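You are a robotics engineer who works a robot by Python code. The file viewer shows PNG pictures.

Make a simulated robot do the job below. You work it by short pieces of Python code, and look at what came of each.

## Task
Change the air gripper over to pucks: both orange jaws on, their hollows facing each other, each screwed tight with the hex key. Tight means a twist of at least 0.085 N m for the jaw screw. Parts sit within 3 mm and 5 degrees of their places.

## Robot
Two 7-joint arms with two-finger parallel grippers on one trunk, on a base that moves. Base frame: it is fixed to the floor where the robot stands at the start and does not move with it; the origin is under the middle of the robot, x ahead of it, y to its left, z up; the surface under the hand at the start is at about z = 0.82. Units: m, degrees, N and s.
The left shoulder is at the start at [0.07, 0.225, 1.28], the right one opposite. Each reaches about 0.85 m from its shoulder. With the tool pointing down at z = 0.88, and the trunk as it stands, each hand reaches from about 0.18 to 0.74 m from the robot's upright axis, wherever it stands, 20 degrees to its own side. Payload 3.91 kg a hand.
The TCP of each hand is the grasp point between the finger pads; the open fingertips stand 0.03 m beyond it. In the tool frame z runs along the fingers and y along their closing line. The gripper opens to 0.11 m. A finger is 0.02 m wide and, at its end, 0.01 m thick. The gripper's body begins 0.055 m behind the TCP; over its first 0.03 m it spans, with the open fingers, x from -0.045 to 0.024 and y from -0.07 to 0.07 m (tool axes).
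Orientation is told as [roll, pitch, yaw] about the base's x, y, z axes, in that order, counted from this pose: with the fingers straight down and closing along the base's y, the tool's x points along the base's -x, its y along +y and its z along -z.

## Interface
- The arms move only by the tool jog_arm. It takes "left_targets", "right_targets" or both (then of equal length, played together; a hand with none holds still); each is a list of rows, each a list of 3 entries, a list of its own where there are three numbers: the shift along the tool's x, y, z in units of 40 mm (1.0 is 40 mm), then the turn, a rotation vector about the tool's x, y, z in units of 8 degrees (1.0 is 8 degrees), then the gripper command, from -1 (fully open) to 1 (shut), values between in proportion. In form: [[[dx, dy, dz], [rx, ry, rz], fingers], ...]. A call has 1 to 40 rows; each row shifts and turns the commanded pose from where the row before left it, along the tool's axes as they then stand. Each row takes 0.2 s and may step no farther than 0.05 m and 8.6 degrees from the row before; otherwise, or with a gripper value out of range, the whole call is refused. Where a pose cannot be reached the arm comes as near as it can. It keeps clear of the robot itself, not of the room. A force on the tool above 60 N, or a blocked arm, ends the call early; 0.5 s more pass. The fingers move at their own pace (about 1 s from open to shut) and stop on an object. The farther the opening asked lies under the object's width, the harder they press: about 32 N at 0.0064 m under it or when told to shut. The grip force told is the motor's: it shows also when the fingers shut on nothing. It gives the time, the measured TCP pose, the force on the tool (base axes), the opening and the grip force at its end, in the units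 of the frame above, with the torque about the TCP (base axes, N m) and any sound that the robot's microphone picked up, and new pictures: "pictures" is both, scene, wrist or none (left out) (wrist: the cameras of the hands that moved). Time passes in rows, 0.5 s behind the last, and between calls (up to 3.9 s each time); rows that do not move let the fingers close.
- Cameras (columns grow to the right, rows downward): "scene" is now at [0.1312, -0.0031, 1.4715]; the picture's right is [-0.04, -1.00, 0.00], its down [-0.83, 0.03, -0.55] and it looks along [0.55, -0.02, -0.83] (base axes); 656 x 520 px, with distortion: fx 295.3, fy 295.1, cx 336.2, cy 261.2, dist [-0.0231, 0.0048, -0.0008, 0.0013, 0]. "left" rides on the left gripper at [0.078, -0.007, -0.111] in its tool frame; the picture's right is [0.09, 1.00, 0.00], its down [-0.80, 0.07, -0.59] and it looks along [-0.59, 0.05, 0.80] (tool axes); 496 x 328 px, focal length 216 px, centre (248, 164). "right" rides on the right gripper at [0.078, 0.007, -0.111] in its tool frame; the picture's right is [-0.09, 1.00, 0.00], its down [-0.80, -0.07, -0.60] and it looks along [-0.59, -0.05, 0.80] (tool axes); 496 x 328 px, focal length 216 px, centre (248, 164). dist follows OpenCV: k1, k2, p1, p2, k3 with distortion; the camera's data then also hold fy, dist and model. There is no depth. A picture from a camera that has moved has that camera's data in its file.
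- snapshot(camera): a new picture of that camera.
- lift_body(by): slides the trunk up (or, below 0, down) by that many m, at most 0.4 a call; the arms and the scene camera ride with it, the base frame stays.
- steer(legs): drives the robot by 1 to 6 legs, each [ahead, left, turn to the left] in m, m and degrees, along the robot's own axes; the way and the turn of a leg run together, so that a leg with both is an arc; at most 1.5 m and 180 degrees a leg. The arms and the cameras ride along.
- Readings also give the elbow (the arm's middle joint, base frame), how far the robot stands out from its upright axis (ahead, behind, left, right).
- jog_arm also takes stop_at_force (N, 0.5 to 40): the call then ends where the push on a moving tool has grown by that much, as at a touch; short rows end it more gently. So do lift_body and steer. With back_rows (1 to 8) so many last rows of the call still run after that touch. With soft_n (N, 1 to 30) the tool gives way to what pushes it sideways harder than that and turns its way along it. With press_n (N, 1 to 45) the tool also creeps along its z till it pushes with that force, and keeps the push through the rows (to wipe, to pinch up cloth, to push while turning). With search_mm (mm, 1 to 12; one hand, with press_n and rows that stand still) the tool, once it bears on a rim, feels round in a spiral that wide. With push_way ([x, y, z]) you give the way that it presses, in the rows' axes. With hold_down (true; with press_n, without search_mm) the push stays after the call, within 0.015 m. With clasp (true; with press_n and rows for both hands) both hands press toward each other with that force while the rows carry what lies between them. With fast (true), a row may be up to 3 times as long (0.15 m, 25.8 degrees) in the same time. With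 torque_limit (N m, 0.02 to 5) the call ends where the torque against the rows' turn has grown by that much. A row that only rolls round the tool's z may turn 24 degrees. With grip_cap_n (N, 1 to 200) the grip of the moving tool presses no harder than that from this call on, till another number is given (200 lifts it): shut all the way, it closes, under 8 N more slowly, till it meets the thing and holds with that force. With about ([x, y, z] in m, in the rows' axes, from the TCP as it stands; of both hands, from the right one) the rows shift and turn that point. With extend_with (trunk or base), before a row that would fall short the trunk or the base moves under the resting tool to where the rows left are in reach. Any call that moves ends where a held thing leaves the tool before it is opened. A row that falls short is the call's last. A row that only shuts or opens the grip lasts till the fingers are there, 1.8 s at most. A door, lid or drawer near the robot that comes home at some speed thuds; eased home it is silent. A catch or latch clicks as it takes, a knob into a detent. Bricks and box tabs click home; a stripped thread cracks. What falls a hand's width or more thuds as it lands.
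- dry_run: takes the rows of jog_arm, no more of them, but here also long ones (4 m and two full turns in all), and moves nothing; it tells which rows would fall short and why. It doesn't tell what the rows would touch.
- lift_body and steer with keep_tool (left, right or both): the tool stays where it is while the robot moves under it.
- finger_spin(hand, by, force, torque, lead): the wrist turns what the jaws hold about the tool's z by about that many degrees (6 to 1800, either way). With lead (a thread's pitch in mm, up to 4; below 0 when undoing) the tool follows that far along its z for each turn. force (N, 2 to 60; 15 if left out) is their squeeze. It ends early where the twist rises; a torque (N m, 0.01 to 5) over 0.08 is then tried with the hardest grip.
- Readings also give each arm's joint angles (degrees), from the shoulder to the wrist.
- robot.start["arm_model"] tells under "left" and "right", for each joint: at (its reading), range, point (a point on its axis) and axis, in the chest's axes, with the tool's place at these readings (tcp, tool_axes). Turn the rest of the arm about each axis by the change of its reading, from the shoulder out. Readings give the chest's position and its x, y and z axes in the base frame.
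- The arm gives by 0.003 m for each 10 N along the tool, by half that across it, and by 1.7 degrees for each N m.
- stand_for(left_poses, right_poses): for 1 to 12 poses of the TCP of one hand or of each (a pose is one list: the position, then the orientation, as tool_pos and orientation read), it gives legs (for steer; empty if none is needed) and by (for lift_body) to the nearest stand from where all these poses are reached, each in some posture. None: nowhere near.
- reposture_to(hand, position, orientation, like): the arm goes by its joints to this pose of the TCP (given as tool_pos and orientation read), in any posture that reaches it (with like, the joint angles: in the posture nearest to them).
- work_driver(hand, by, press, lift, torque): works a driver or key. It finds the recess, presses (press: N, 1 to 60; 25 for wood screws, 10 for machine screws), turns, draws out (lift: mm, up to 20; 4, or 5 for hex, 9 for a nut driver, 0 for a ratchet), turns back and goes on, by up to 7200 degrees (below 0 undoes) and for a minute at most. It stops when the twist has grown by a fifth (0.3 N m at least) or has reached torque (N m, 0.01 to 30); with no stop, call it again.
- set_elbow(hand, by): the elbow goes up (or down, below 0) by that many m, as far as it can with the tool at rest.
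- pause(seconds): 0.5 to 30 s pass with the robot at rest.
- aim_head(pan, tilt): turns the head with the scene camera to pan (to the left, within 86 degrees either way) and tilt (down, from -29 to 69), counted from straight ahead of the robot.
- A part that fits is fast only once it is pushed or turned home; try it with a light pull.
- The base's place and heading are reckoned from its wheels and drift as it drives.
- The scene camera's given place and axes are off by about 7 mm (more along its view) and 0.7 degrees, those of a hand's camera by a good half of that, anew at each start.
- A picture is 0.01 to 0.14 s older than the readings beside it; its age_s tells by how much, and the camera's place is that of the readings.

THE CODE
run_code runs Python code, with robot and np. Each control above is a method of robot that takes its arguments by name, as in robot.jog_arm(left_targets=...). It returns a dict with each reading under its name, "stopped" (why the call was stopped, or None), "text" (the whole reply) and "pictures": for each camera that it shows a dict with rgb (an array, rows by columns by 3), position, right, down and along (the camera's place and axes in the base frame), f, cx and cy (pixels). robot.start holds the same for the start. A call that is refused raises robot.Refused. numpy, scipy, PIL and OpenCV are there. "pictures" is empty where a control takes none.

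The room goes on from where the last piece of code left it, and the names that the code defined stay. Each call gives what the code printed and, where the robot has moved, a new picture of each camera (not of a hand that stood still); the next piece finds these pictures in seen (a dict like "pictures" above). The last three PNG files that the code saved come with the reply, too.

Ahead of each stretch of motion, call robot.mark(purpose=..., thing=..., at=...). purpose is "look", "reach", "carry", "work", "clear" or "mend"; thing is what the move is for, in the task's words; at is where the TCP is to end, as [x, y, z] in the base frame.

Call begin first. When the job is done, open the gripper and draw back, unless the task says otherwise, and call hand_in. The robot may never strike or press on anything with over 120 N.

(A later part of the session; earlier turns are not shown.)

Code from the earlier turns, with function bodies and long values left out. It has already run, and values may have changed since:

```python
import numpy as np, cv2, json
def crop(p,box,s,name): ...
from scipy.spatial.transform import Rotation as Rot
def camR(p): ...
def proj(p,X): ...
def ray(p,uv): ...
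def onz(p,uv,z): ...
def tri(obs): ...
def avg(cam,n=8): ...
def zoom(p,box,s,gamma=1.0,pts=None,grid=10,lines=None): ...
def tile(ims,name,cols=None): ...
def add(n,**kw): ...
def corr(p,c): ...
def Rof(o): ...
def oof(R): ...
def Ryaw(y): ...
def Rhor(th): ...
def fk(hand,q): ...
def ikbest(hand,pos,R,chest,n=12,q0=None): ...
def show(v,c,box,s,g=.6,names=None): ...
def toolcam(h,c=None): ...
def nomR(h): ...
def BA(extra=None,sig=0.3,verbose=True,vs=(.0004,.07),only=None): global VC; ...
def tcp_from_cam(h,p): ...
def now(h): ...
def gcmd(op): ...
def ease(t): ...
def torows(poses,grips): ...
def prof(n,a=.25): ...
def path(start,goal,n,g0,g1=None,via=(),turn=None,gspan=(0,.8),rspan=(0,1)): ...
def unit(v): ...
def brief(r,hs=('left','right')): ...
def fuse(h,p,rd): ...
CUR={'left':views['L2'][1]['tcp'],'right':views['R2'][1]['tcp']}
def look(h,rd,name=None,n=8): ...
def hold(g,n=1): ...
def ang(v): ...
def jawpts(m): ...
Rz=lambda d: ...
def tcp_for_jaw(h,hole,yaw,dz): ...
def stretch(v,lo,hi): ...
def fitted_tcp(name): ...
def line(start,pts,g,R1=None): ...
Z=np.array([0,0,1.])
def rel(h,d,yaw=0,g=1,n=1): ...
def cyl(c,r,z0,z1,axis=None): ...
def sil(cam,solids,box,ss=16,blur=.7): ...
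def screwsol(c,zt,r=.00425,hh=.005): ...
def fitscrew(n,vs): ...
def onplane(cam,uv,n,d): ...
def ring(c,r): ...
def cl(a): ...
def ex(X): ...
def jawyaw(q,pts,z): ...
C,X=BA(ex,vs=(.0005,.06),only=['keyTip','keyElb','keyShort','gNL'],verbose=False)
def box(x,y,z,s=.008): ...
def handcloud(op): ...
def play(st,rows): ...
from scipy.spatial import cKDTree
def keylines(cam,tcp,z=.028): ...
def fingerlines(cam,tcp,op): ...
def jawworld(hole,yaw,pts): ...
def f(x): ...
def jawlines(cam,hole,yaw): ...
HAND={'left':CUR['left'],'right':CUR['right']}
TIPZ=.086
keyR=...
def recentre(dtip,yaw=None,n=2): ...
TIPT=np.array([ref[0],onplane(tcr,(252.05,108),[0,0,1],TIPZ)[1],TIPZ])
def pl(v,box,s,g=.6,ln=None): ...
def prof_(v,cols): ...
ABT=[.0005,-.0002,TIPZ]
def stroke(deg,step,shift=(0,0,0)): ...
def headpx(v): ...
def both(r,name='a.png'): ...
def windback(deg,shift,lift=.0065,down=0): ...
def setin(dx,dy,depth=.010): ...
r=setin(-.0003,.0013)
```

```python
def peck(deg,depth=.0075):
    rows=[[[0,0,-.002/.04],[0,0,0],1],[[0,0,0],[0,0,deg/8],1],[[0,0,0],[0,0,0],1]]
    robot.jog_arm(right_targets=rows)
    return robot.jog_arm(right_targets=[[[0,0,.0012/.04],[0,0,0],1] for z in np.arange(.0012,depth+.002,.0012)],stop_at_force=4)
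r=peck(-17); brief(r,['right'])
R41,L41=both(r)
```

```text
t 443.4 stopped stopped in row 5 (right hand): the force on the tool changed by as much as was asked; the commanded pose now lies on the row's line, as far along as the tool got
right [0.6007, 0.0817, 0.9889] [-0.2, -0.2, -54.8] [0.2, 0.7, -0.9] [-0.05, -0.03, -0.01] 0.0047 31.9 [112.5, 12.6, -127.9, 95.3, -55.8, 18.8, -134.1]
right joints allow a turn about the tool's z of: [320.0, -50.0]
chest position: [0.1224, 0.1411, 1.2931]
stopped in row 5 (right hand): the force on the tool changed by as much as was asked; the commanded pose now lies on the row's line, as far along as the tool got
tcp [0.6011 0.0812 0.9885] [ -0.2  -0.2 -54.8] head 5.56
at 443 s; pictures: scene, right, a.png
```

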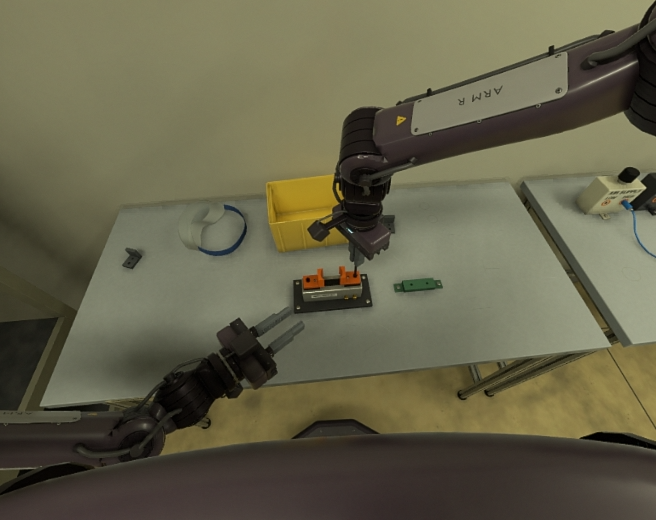

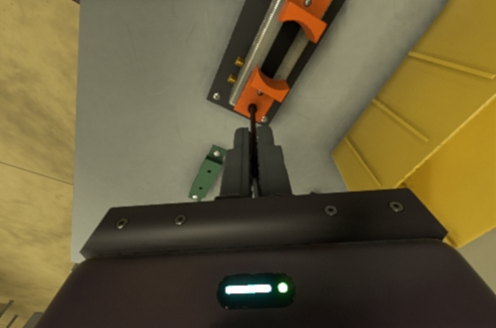

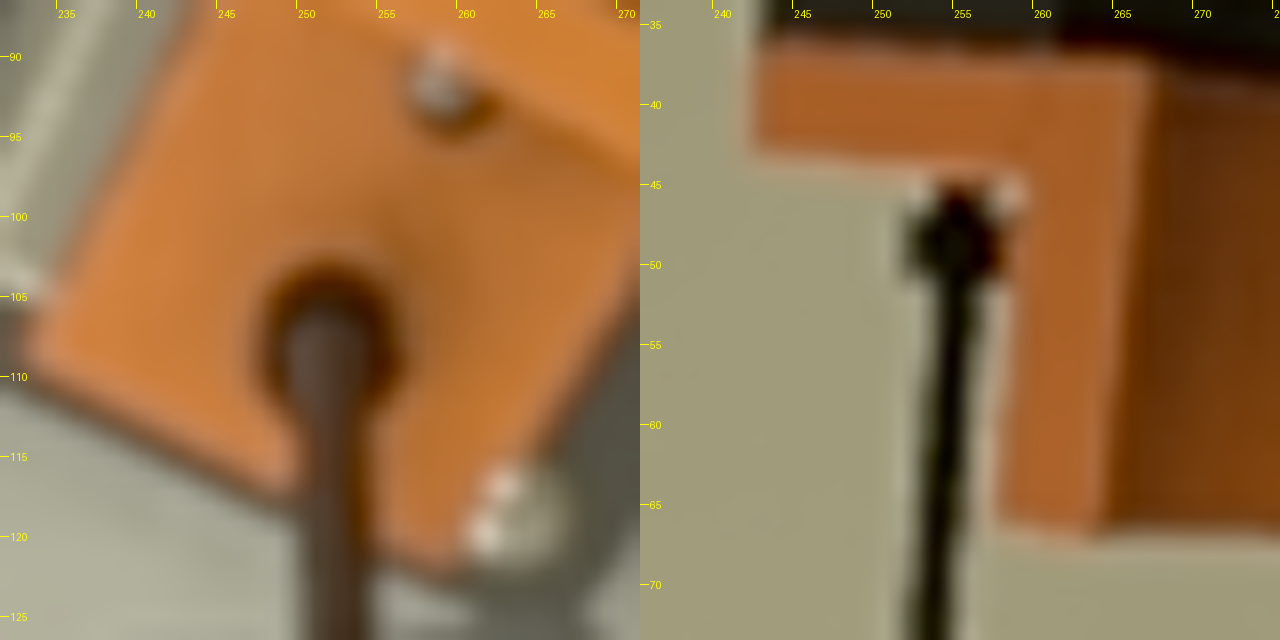

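```python
def roll(deg,step):
    n=int(np.ceil(abs(deg)/step))+2; return [[[0,0,0],[0,0,deg*k/8],1] for k in np.diff(prof(n,.12))]
robot.mark(purpose='work',thing='right jaw screw',at=[.6015,.0815,.985])
r=robot.jog_arm(right_targets=hold(1,3)+roll(280,10),press_n=8,torque_limit=.12); brief(r,['right'])
R42,L42=both(r)
```

```text
t 450.5 stopped None
right [0.6004, 0.0817, 0.9839] [0.0, -0.2, 25.2] [-1.2, 0.9, 8.7] [0.04, 0.16, -0.03] 0.0047 32.9 [86.3, 21.4, -93.2, 88.7, -85.1, -3.5, 132.0]
right joints allow a turn about the tool's z of: [40.0, -330.0]
chest position: [0.121, 0.1418, 1.2946]
tcp [0.601  0.0812 0.9842] [ 0.1 -0.2 25.2] head 5.37
at 451 s; pictures: scene, right, a.png
```

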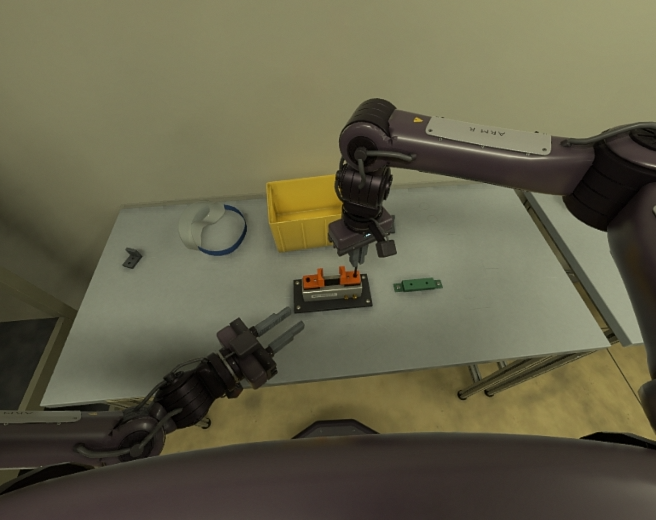

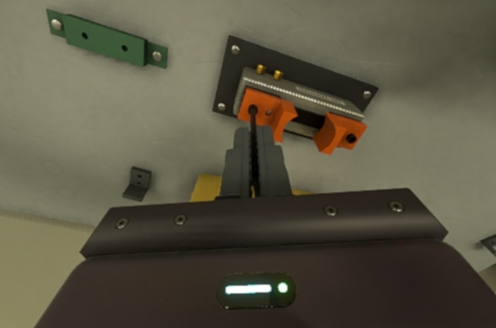

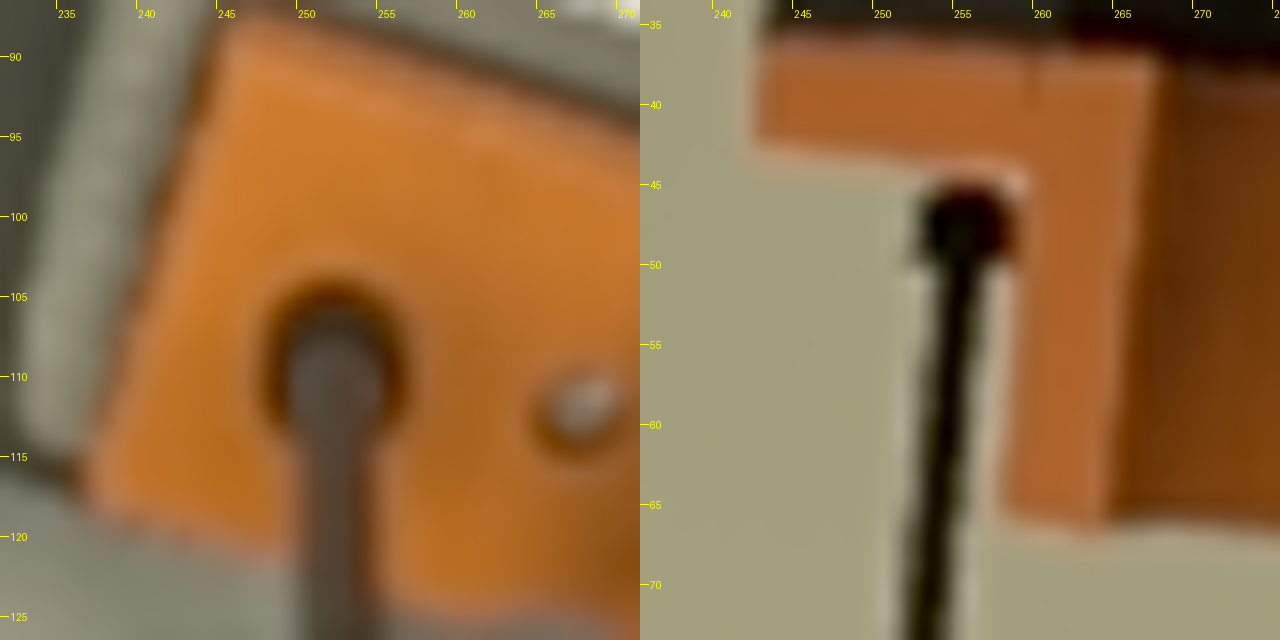

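```python
r=robot.jog_arm(right_targets=windback(302,[-.0003,-.0008,0],lift=.0095)); brief(r,['right'])
R43,L43=both(r)
```

```text
t 454.7 stopped None
right [0.6003, 0.0794, 0.9911] [-0.2, 0.0, -32.5] [0.3, -0.3, -0.5] [-0.02, 0.0, 0.02] 0.0047 32.4 [115.5, 11.4, -131.2, 96.6, -51.9, 20.8, -154.3]
right joints allow a turn about the tool's z of: [340.0, -20.0]
chest position: [0.1228, 0.1408, 1.2934]
tcp [0.6004 0.0795 0.9914] [ -0.1  -0.  -32.5] head 6.39
at 455 s; pictures: scene, right, a.png
```

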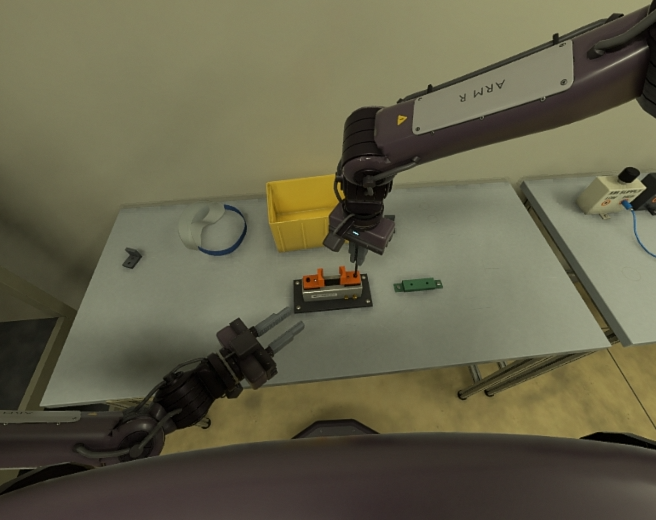

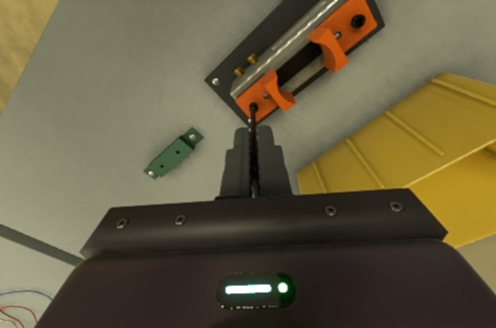

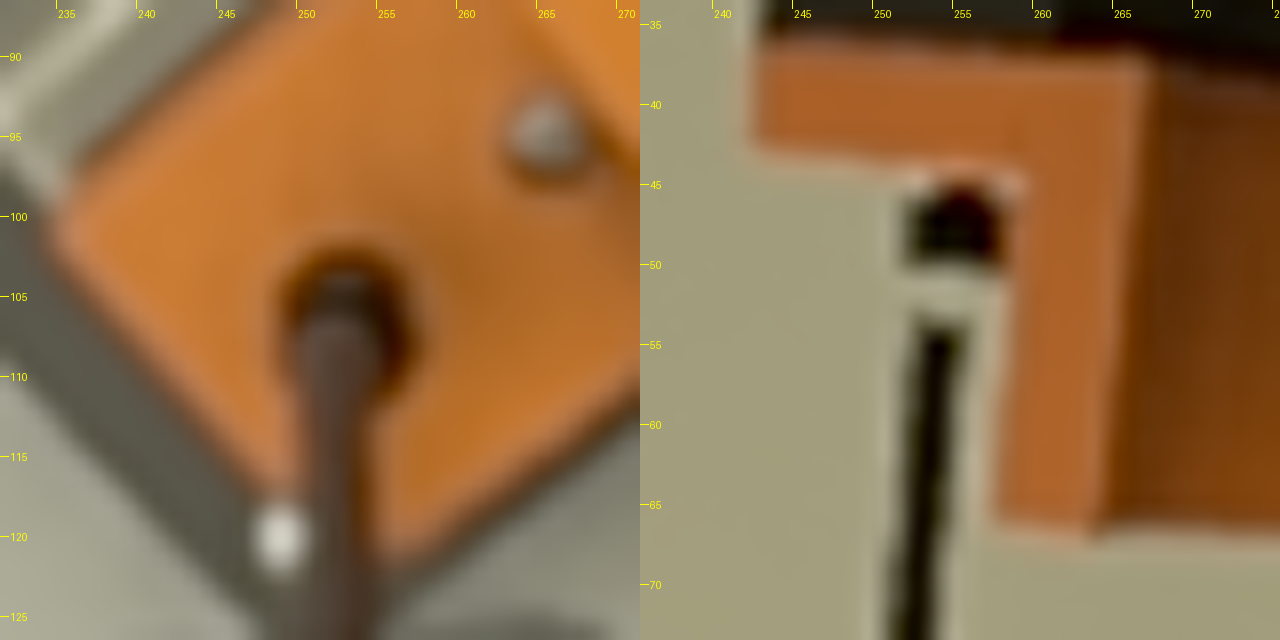

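```python
r=setin(-.0005,.001,.011); brief(r,['right'])
R44,L44=both(r,'b.png')
r=robot.jog_arm(right_targets=hold(1,3)+roll(300,10),press_n=8,torque_limit=.13); brief(r,['right'])
R45,L45=both(r)
```

```text
t 457.1 stopped stopped in row 9 (right hand): the force on the tool changed by as much as was asked; the commanded pose now lies on the row's line, as far along as the tool got
right [0.601, 0.081, 0.984] [-0.1, 0.0, -32.6] [-0.1, 0.6, -0.5] [0.01, 0.01, 0.05] 0.0047 32.3 [114.6, 11.0, -131.5, 95.9, -51.6, 20.4, -154.3]
right joints allow a turn about the tool's z of: [340.0, -20.0]
chest position: [0.1229, 0.1406, 1.2934]
stopped in row 9 (right hand): the force on the tool changed by as much as was asked; the commanded pose now lies on the row's line, as far along as the tool got
tcp [0.6012 0.0808 0.9842] [ -0.1   0.  -32.6] head 5.8
t 464.4 stopped None
right [0.6005, 0.0799, 0.9838] [0.4, 0.2, 27.5] [-1.9, 1.2, 7.6] [0.02, 0.23, 0.01] 0.0047 32.3 [86.1, 21.4, -93.0, 88.0, -85.2, -3.1, 129.1]
right joints allow a turn about the tool's z of: [40.0, -320.0]
chest position: [0.121, 0.1408, 1.2931]
tcp [0.6009 0.0798 0.9837] [ 0.4  0.2 27.5] head 5.09
at 464 s; pictures: scene, right, b.png, a.png
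```

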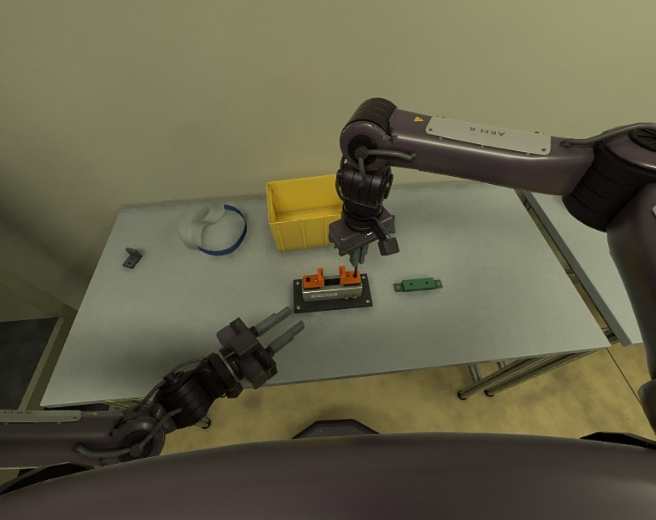

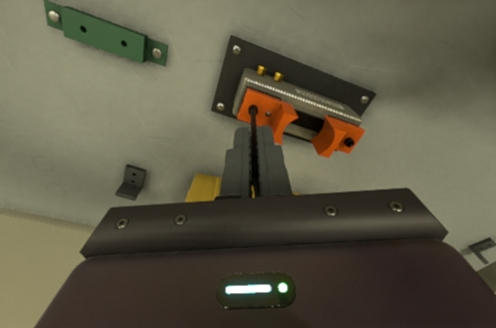

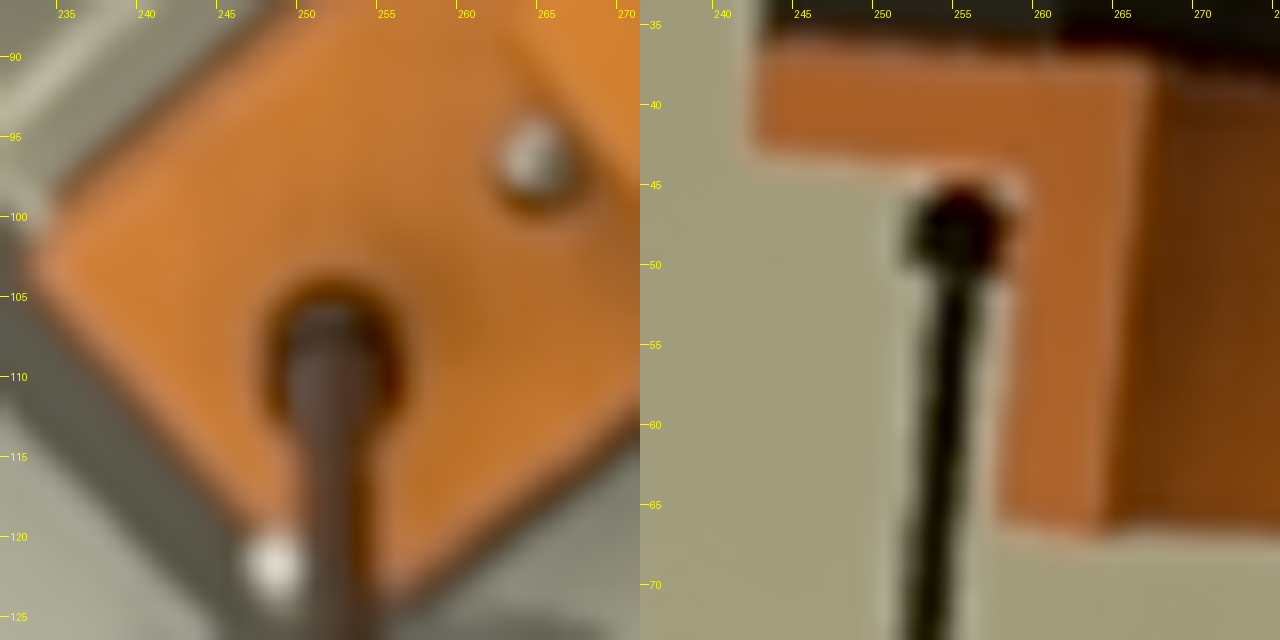

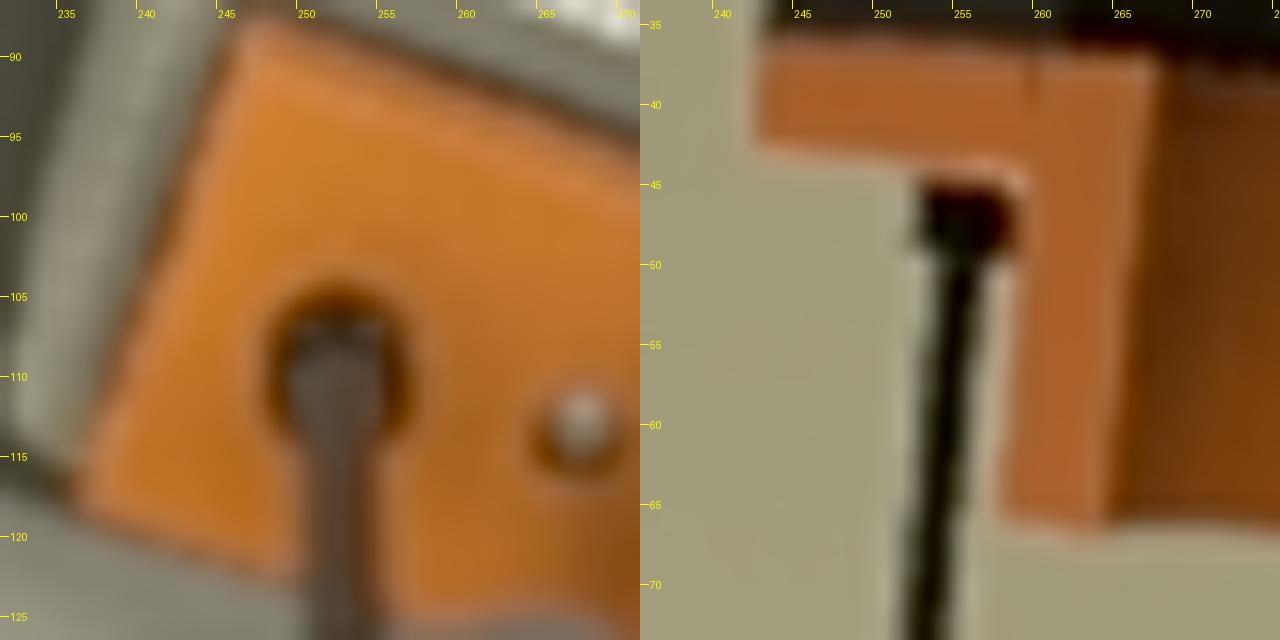

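```python
r=robot.jog_arm(right_targets=windback(302,[.0,.0002,0],lift=.009)); brief(r,['right'])
R46,L46=both(r)
```

```text
t 468.7 stopped None
right [0.6016, 0.0814, 0.9884] [-0.2, -0.2, -30.4] [-0.6, -0.1, 0.0] [-0.01, 0.05, -0.01] 0.0047 31.9 [117.3, 9.3, -134.2, 96.7, -48.4, 22.2, -154.3]
right joints allow a turn about the tool's z of: [340.0, -20.0]
chest position: [0.1228, 0.1411, 1.2928]
tcp [0.6017 0.0809 0.9888] [ -0.2  -0.1 -30.4] head 4.81
at 469 s; pictures: scene, right, a.png
```

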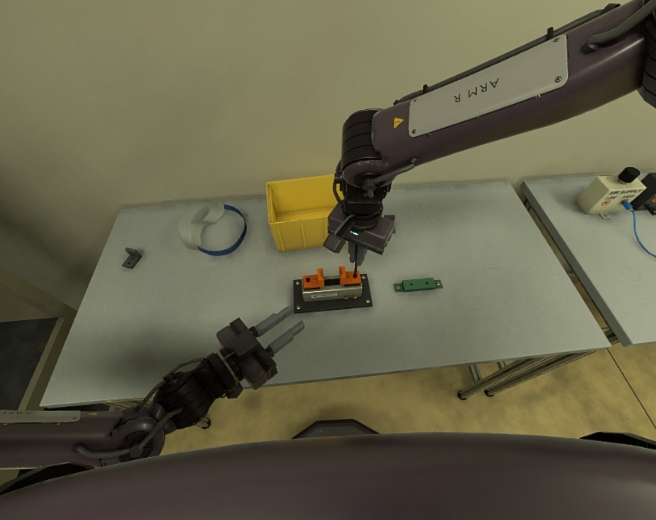

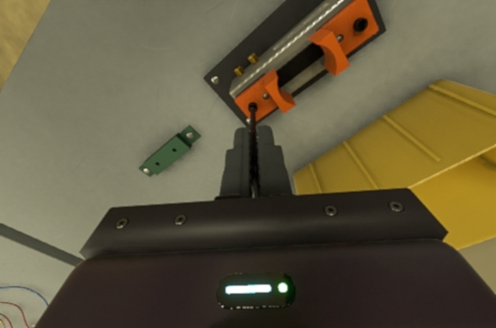

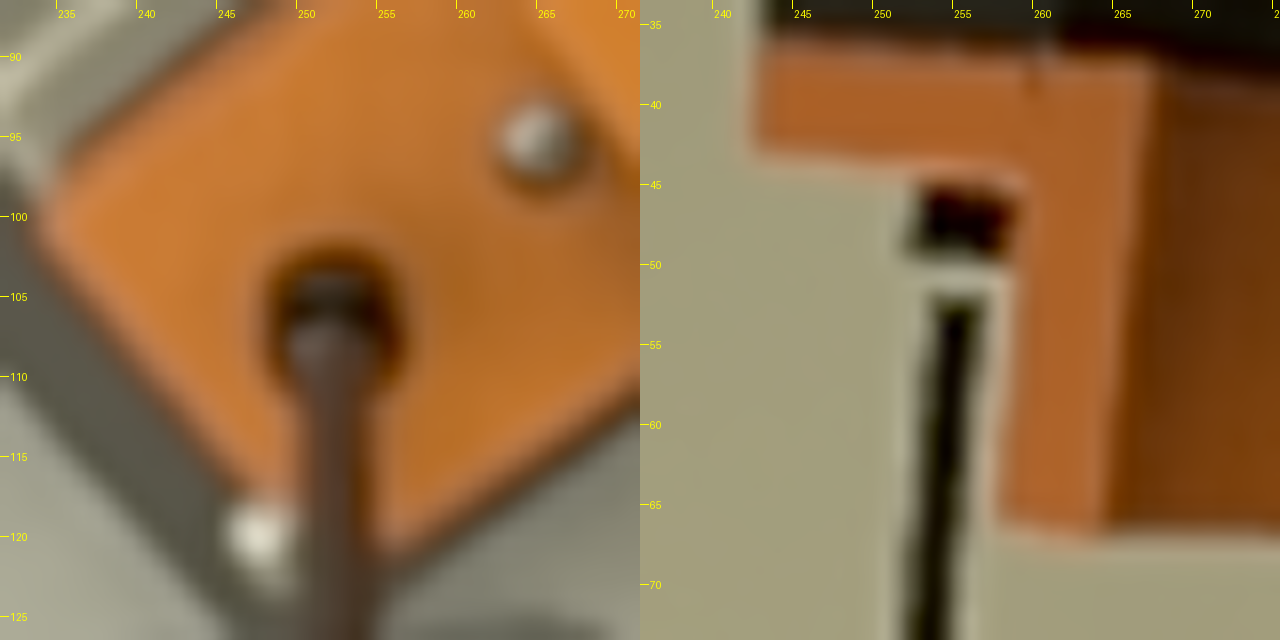

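```python
r=setin(0,0,.009); brief(r,['right'])
R47,L47=both(r,'b.png')
for k in range(2):
    y0=r['right_joint angles'][6]
    r=robot.jog_arm(right_targets=hold(1,2 if k==0 else 0)+[[[0,0,0],[0,0,4/8],1] for i in range(37)],press_n=8,torque_limit=.14); brief(r,['right'])
    if r['stopped']: break
R48,L48=both(r)
```

```text
t 470.9 stopped stopped in row 8 (right hand): the force on the tool changed by as much as was asked; the commanded pose now lies on the row's line, as far along as the tool got
right [0.6012, 0.081, 0.9834] [-0.2, -0.1, -30.7] [-0.1, -0.3, -0.3] [0.01, 0.0, -0.01] 0.0047 32.5 [116.6, 9.1, -134.4, 96.5, -48.2, 21.7, -154.2]
right joints allow a turn about the tool's z of: [340.0, -20.0]
chest position: [0.1228, 0.1412, 1.2927]
stopped in row 8 (right hand): the force on the tool changed by as much as was asked; the commanded pose now lies on the row's line, as far along as the tool got
tcp [0.6009 0.0812 0.9838] [ -0.2  -0.1 -30.7] head 5.49
t 479.1 stopped None
right [0.6001, 0.0821, 0.9837] [-0.2, 0.2, -178.6] [-1.0, 0.6, 6.9] [0.03, 0.15, 0.02] 0.0047 32.1 [98.4, 19.3, -109.6, 91.7, -72.7, 7.2, -19.3]
right joints allow a turn about the tool's z of: [190.0, -170.0]
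chest position: [0.1214, 0.1396, 1.2925]
t 489.6 stopped stopped in row 36 (right hand): the torque grew by the amount asked; the commanded pose is now the measured one
right [0.6013, 0.0814, 0.9828] [0.0, 0.3, 39.6] [-2.0, 0.2, 1.3] [-0.03, 0.16, 0.07] 0.0047 32.2 [86.6, 20.9, -93.7, 88.0, -85.1, -2.9, 117.4]
right joints allow a turn about the tool's z of: [50.0, -310.0]
chest position: [0.1227, 0.1401, 1.2924]
stopped in row 36 (right hand): the torque grew by the amount asked; the commanded pose is now the measured one
tcp [0.6014 0.081  0.9828] [ 0.   0.3 39.6] head 5.18
at 490 s; pictures: scene, right, b.png, a.png
```

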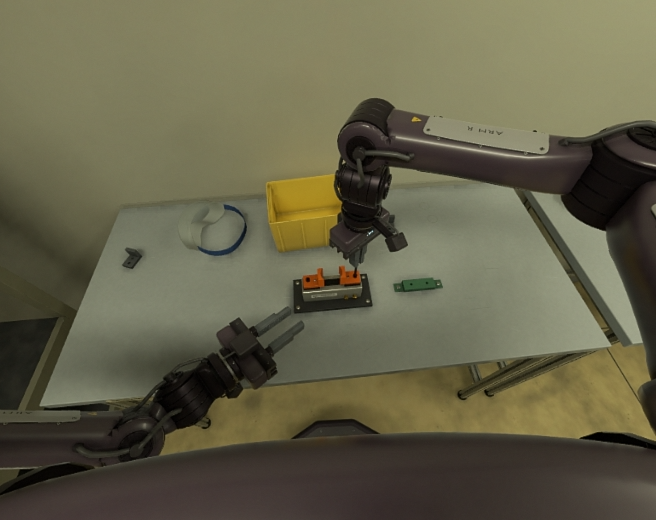

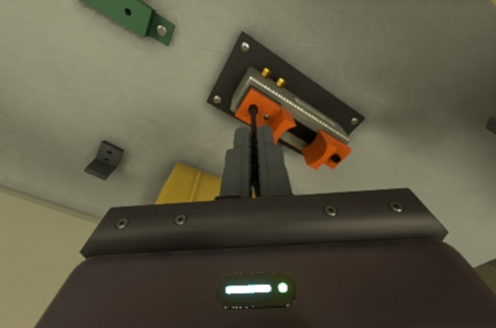

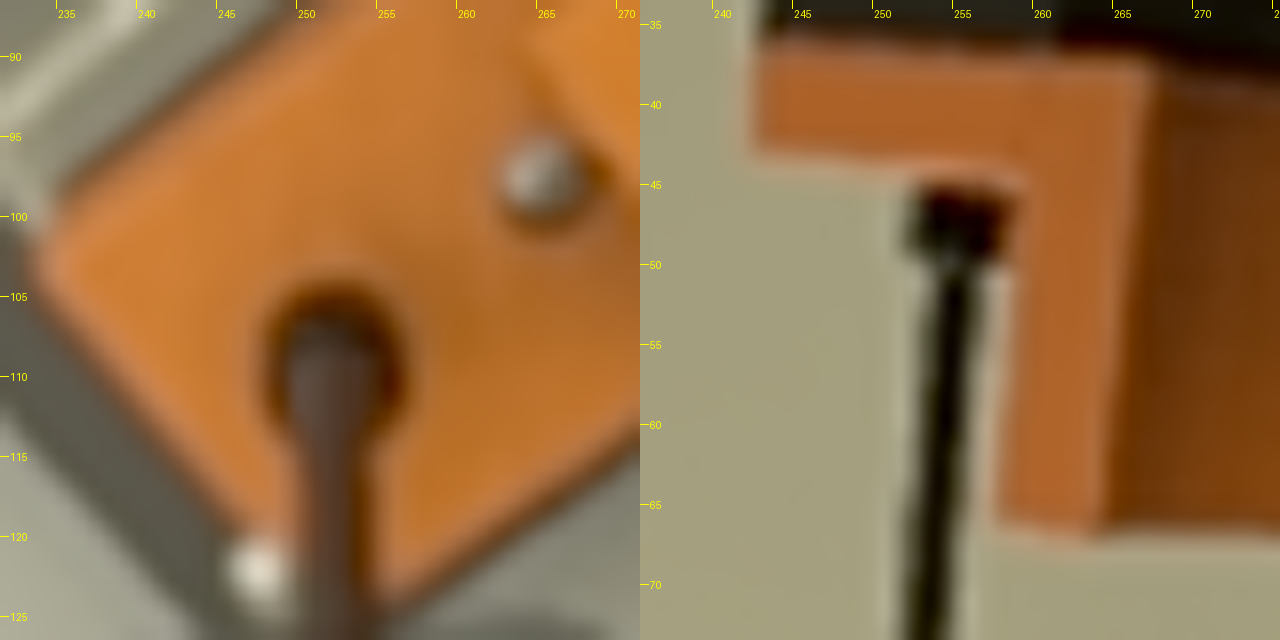

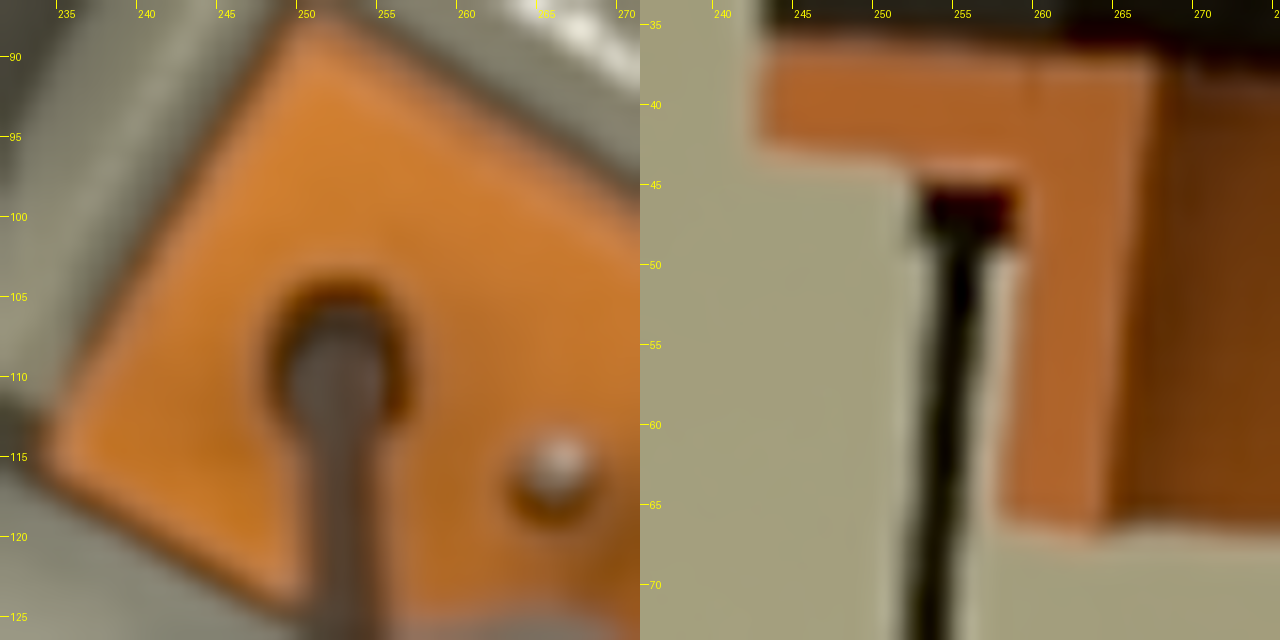

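```python
look('left',r,None,2)
p,R=CUR['right']; up=(p-R[:,2]*.009,R)
HRb=(HAND['right'][0],Ryaw(40)); pl_,Rl_=HAND['left']; HLb=(pl_+Rl_[:,2]*.001,Rl_)
rr=torows([(p,R),(p-R[:,2]*.003,R),up],[1,1])+path(up,HRb,10,1,via=[up[0]+Z*.045,up[0]+[-.02,.02,.045]])
rl=hold(gcmd(.028),6)+path(CUR['left'],HLb,6,gcmd(.028),via=[HLb[0]-Rl_[:,2]*.03])
A=handcloud(.028);B=np.r_[handcloud(.004),keyR]
for (p1,R1_),(p2,R2_) in zip(play(CUR['left'],rl),play((p,R),rr)):
    a=A@R1_.T+p1;b=B@R2_.T+p2; print(round(cKDTree(a).query(b)[0].min(),3),(p2+R2_@TIPT).round(3),end=' | ')
robot.mark(purpose='carry',thing='hex key',at=HRb[0].round(4).tolist())
r=robot.jog_arm(left_targets=rl,right_targets=rr); brief(r)
R49=look('right',r,None,12);L49=look('left',r,None,12); print(HRb[0],R49['raw'],HLb[0],L49['raw'])
tile([zoom(R49,(215,75,325,195),7,.7),zoom(L49,(195,75,305,195),7,.7,lines=keylines(toolcam('left',C['left']),(np.zeros(3),np.eye(3))))],'a.png',2)
tile([zoom(L49,(250,0,400,52),10,.6),zoom(R49,(130,60,260,170),8,.6)],'b.png',1)
```

```text
0.127 [0.6  0.08 0.9 ] | 0.13 [0.6   0.08  0.906] | 0.134 [0.6   0.08  0.912] | 0.141 [0.599 0.082 0.924] | 0.145 [0.591 0.089 0.939] | 0.135 [0.579 0.101 0.945] | 0.113 [0.567 0.113 0.947] | 0.085 [0.554 0.126 0.948] | 0.056 [0.541 0.139 0.947] | 0.029 [0.528 0.151 0.946] | 0.017 [0.52  0.16  0.945] | 0.014 [0.515 0.164 0.945] | t 492.6 stopped None
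left [0.4956, 0.1889, 0.9755] [-167.4, -89.9, 117.6] [0.1, 0.4, 0.4] [-0.03, 0.02, -0.04] 0.0285 0.1 [46.6, 56.6, -119.3, 117.1, 52.1, 6.8, 42.8]
right [0.5166, 0.1667, 1.0306] [0.1, -0.4, 40.0] [0.6, 0.3, -0.2] [-0.02, 0.03, 0.0] 0.0047 32.6 [108.4, 8.1, -108.9, 103.7, -69.6, 13.6, 145.1]
left joints allow a turn about the tool's z of: [220.0, -130.0]
right joints allow a turn about the tool's z of: [30.0, -260.0]
chest position: [0.1227, 0.1416, 1.2962]
[0.51566599 0.1652464  1.03094507] (array([0.5163438 , 0.16452251, 1.03089145]), array([0.5166, 0.1667, 1.0306])) [0.49705384 0.18686756 0.97554239] (array([0.49514205, 0.18600795, 0.97479526]), array([0.4956, 0.1889, 0.9755]))
at 493 s; pictures: scene, right, left, a.png, b.png
```

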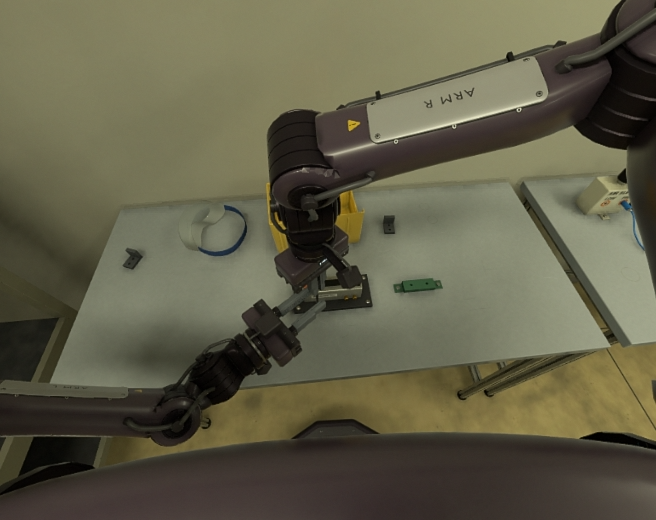

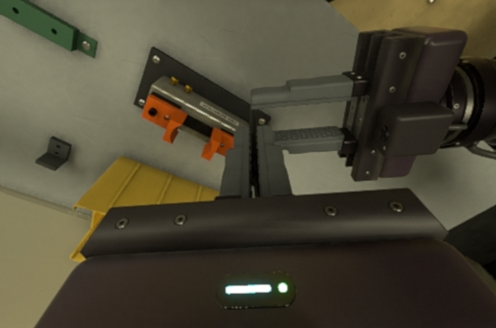

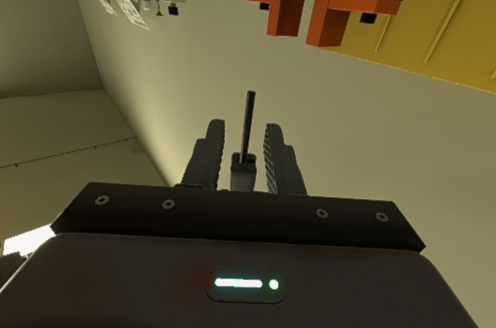

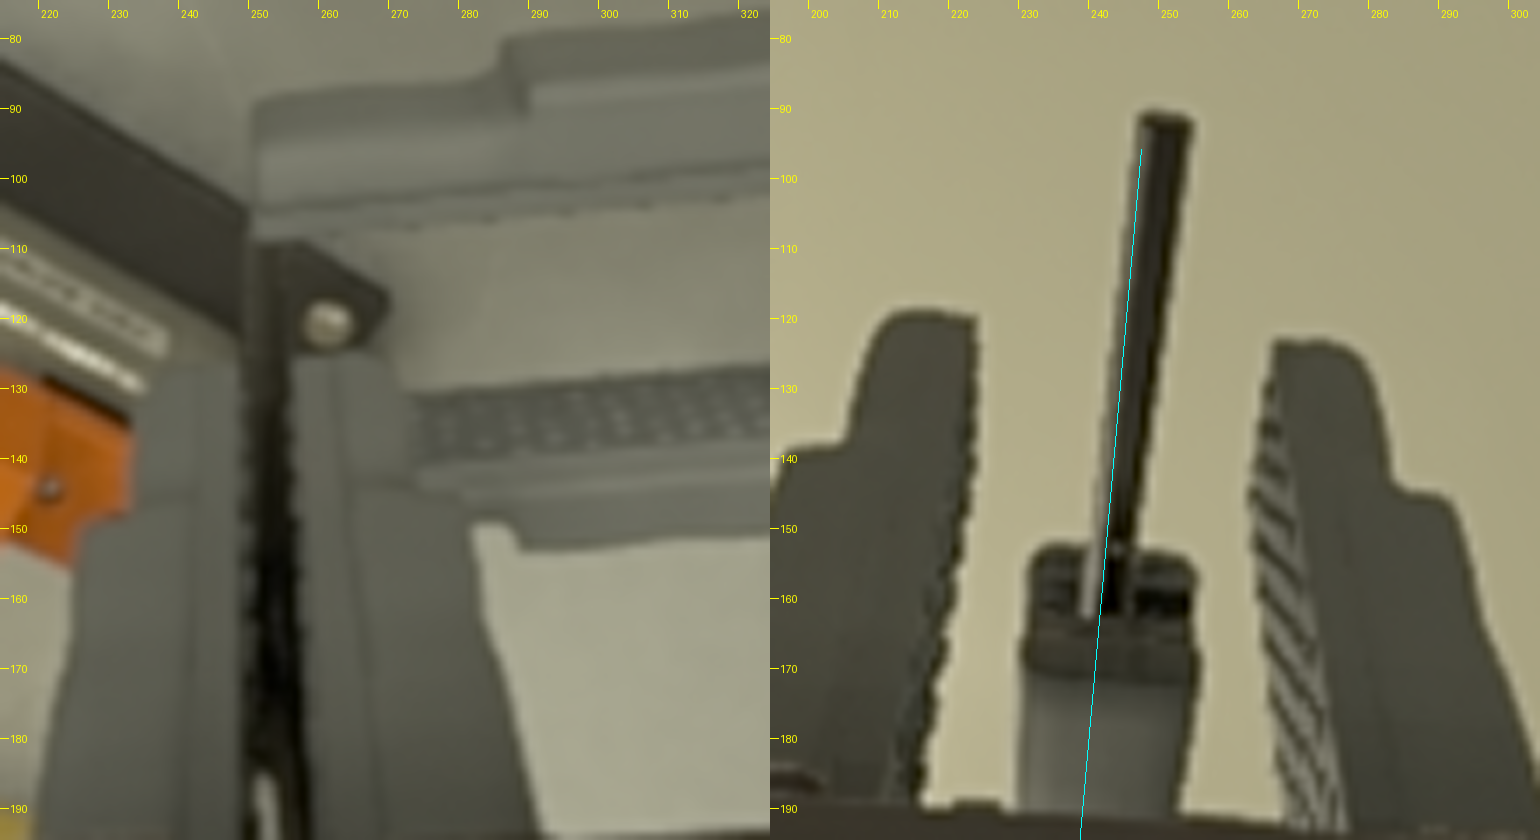

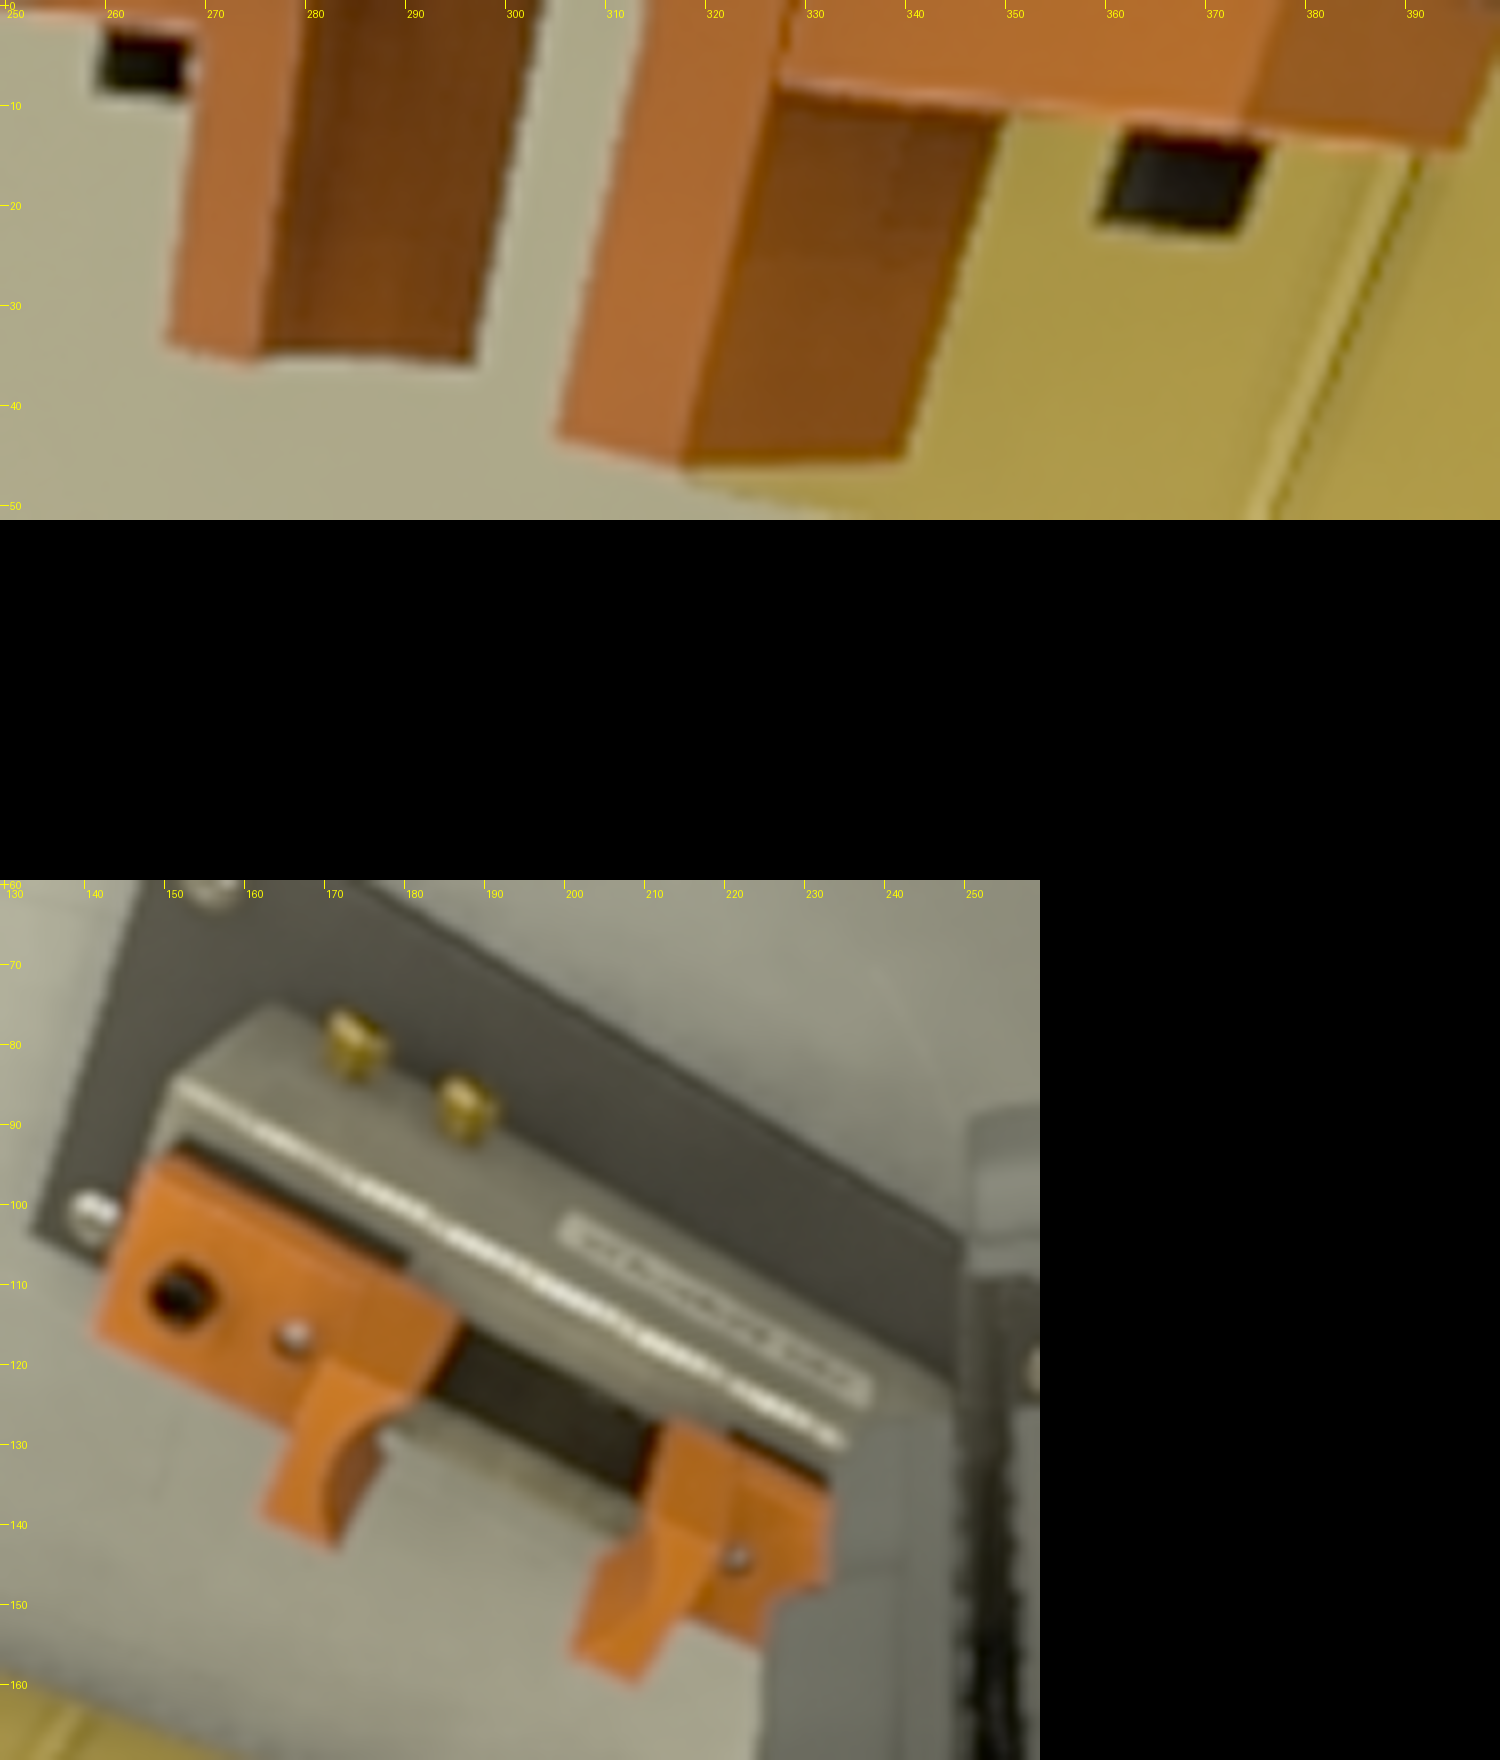

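```python
robot.mark(purpose='reach',thing='hex key',at=HLb[0].round(4).tolist())
r=robot.jog_arm(left_targets=[[[0,.0016/.04,.0025/.04],[0,0,0],gcmd(.02)]]+hold(1)); brief(r)
R50=look('right',r,None,12);L50=look('left',r,None,12)
tile([zoom(R50,(215,75,325,195),7,.7),zoom(L50,(195,75,305,195),7,.7)],'a.png',2)
```

```text
t 493.4 stopped None
left [0.4979, 0.1865, 0.9757] [109.4, -89.6, -159.4] [-1.1, -1.5, 0.2] [0.12, -0.13, -0.05] 0.0045 32.1 [46.9, 56.3, -119.0, 116.7, 51.8, 6.6, 42.9]
right [0.5171, 0.1668, 1.0305] [0.2, -0.1, 40.0] [0.7, 0.9, -1.2] [-0.06, 0.11, -0.04] 0.0047 32.1 [108.4, 7.9, -108.9, 103.3, -69.7, 13.9, 145.0]
left joints allow a turn about the tool's z of: [220.0, -130.0]
chest position: [0.1228, 0.1415, 1.2962]
at 493 s; pictures: scene, left, a.png
```

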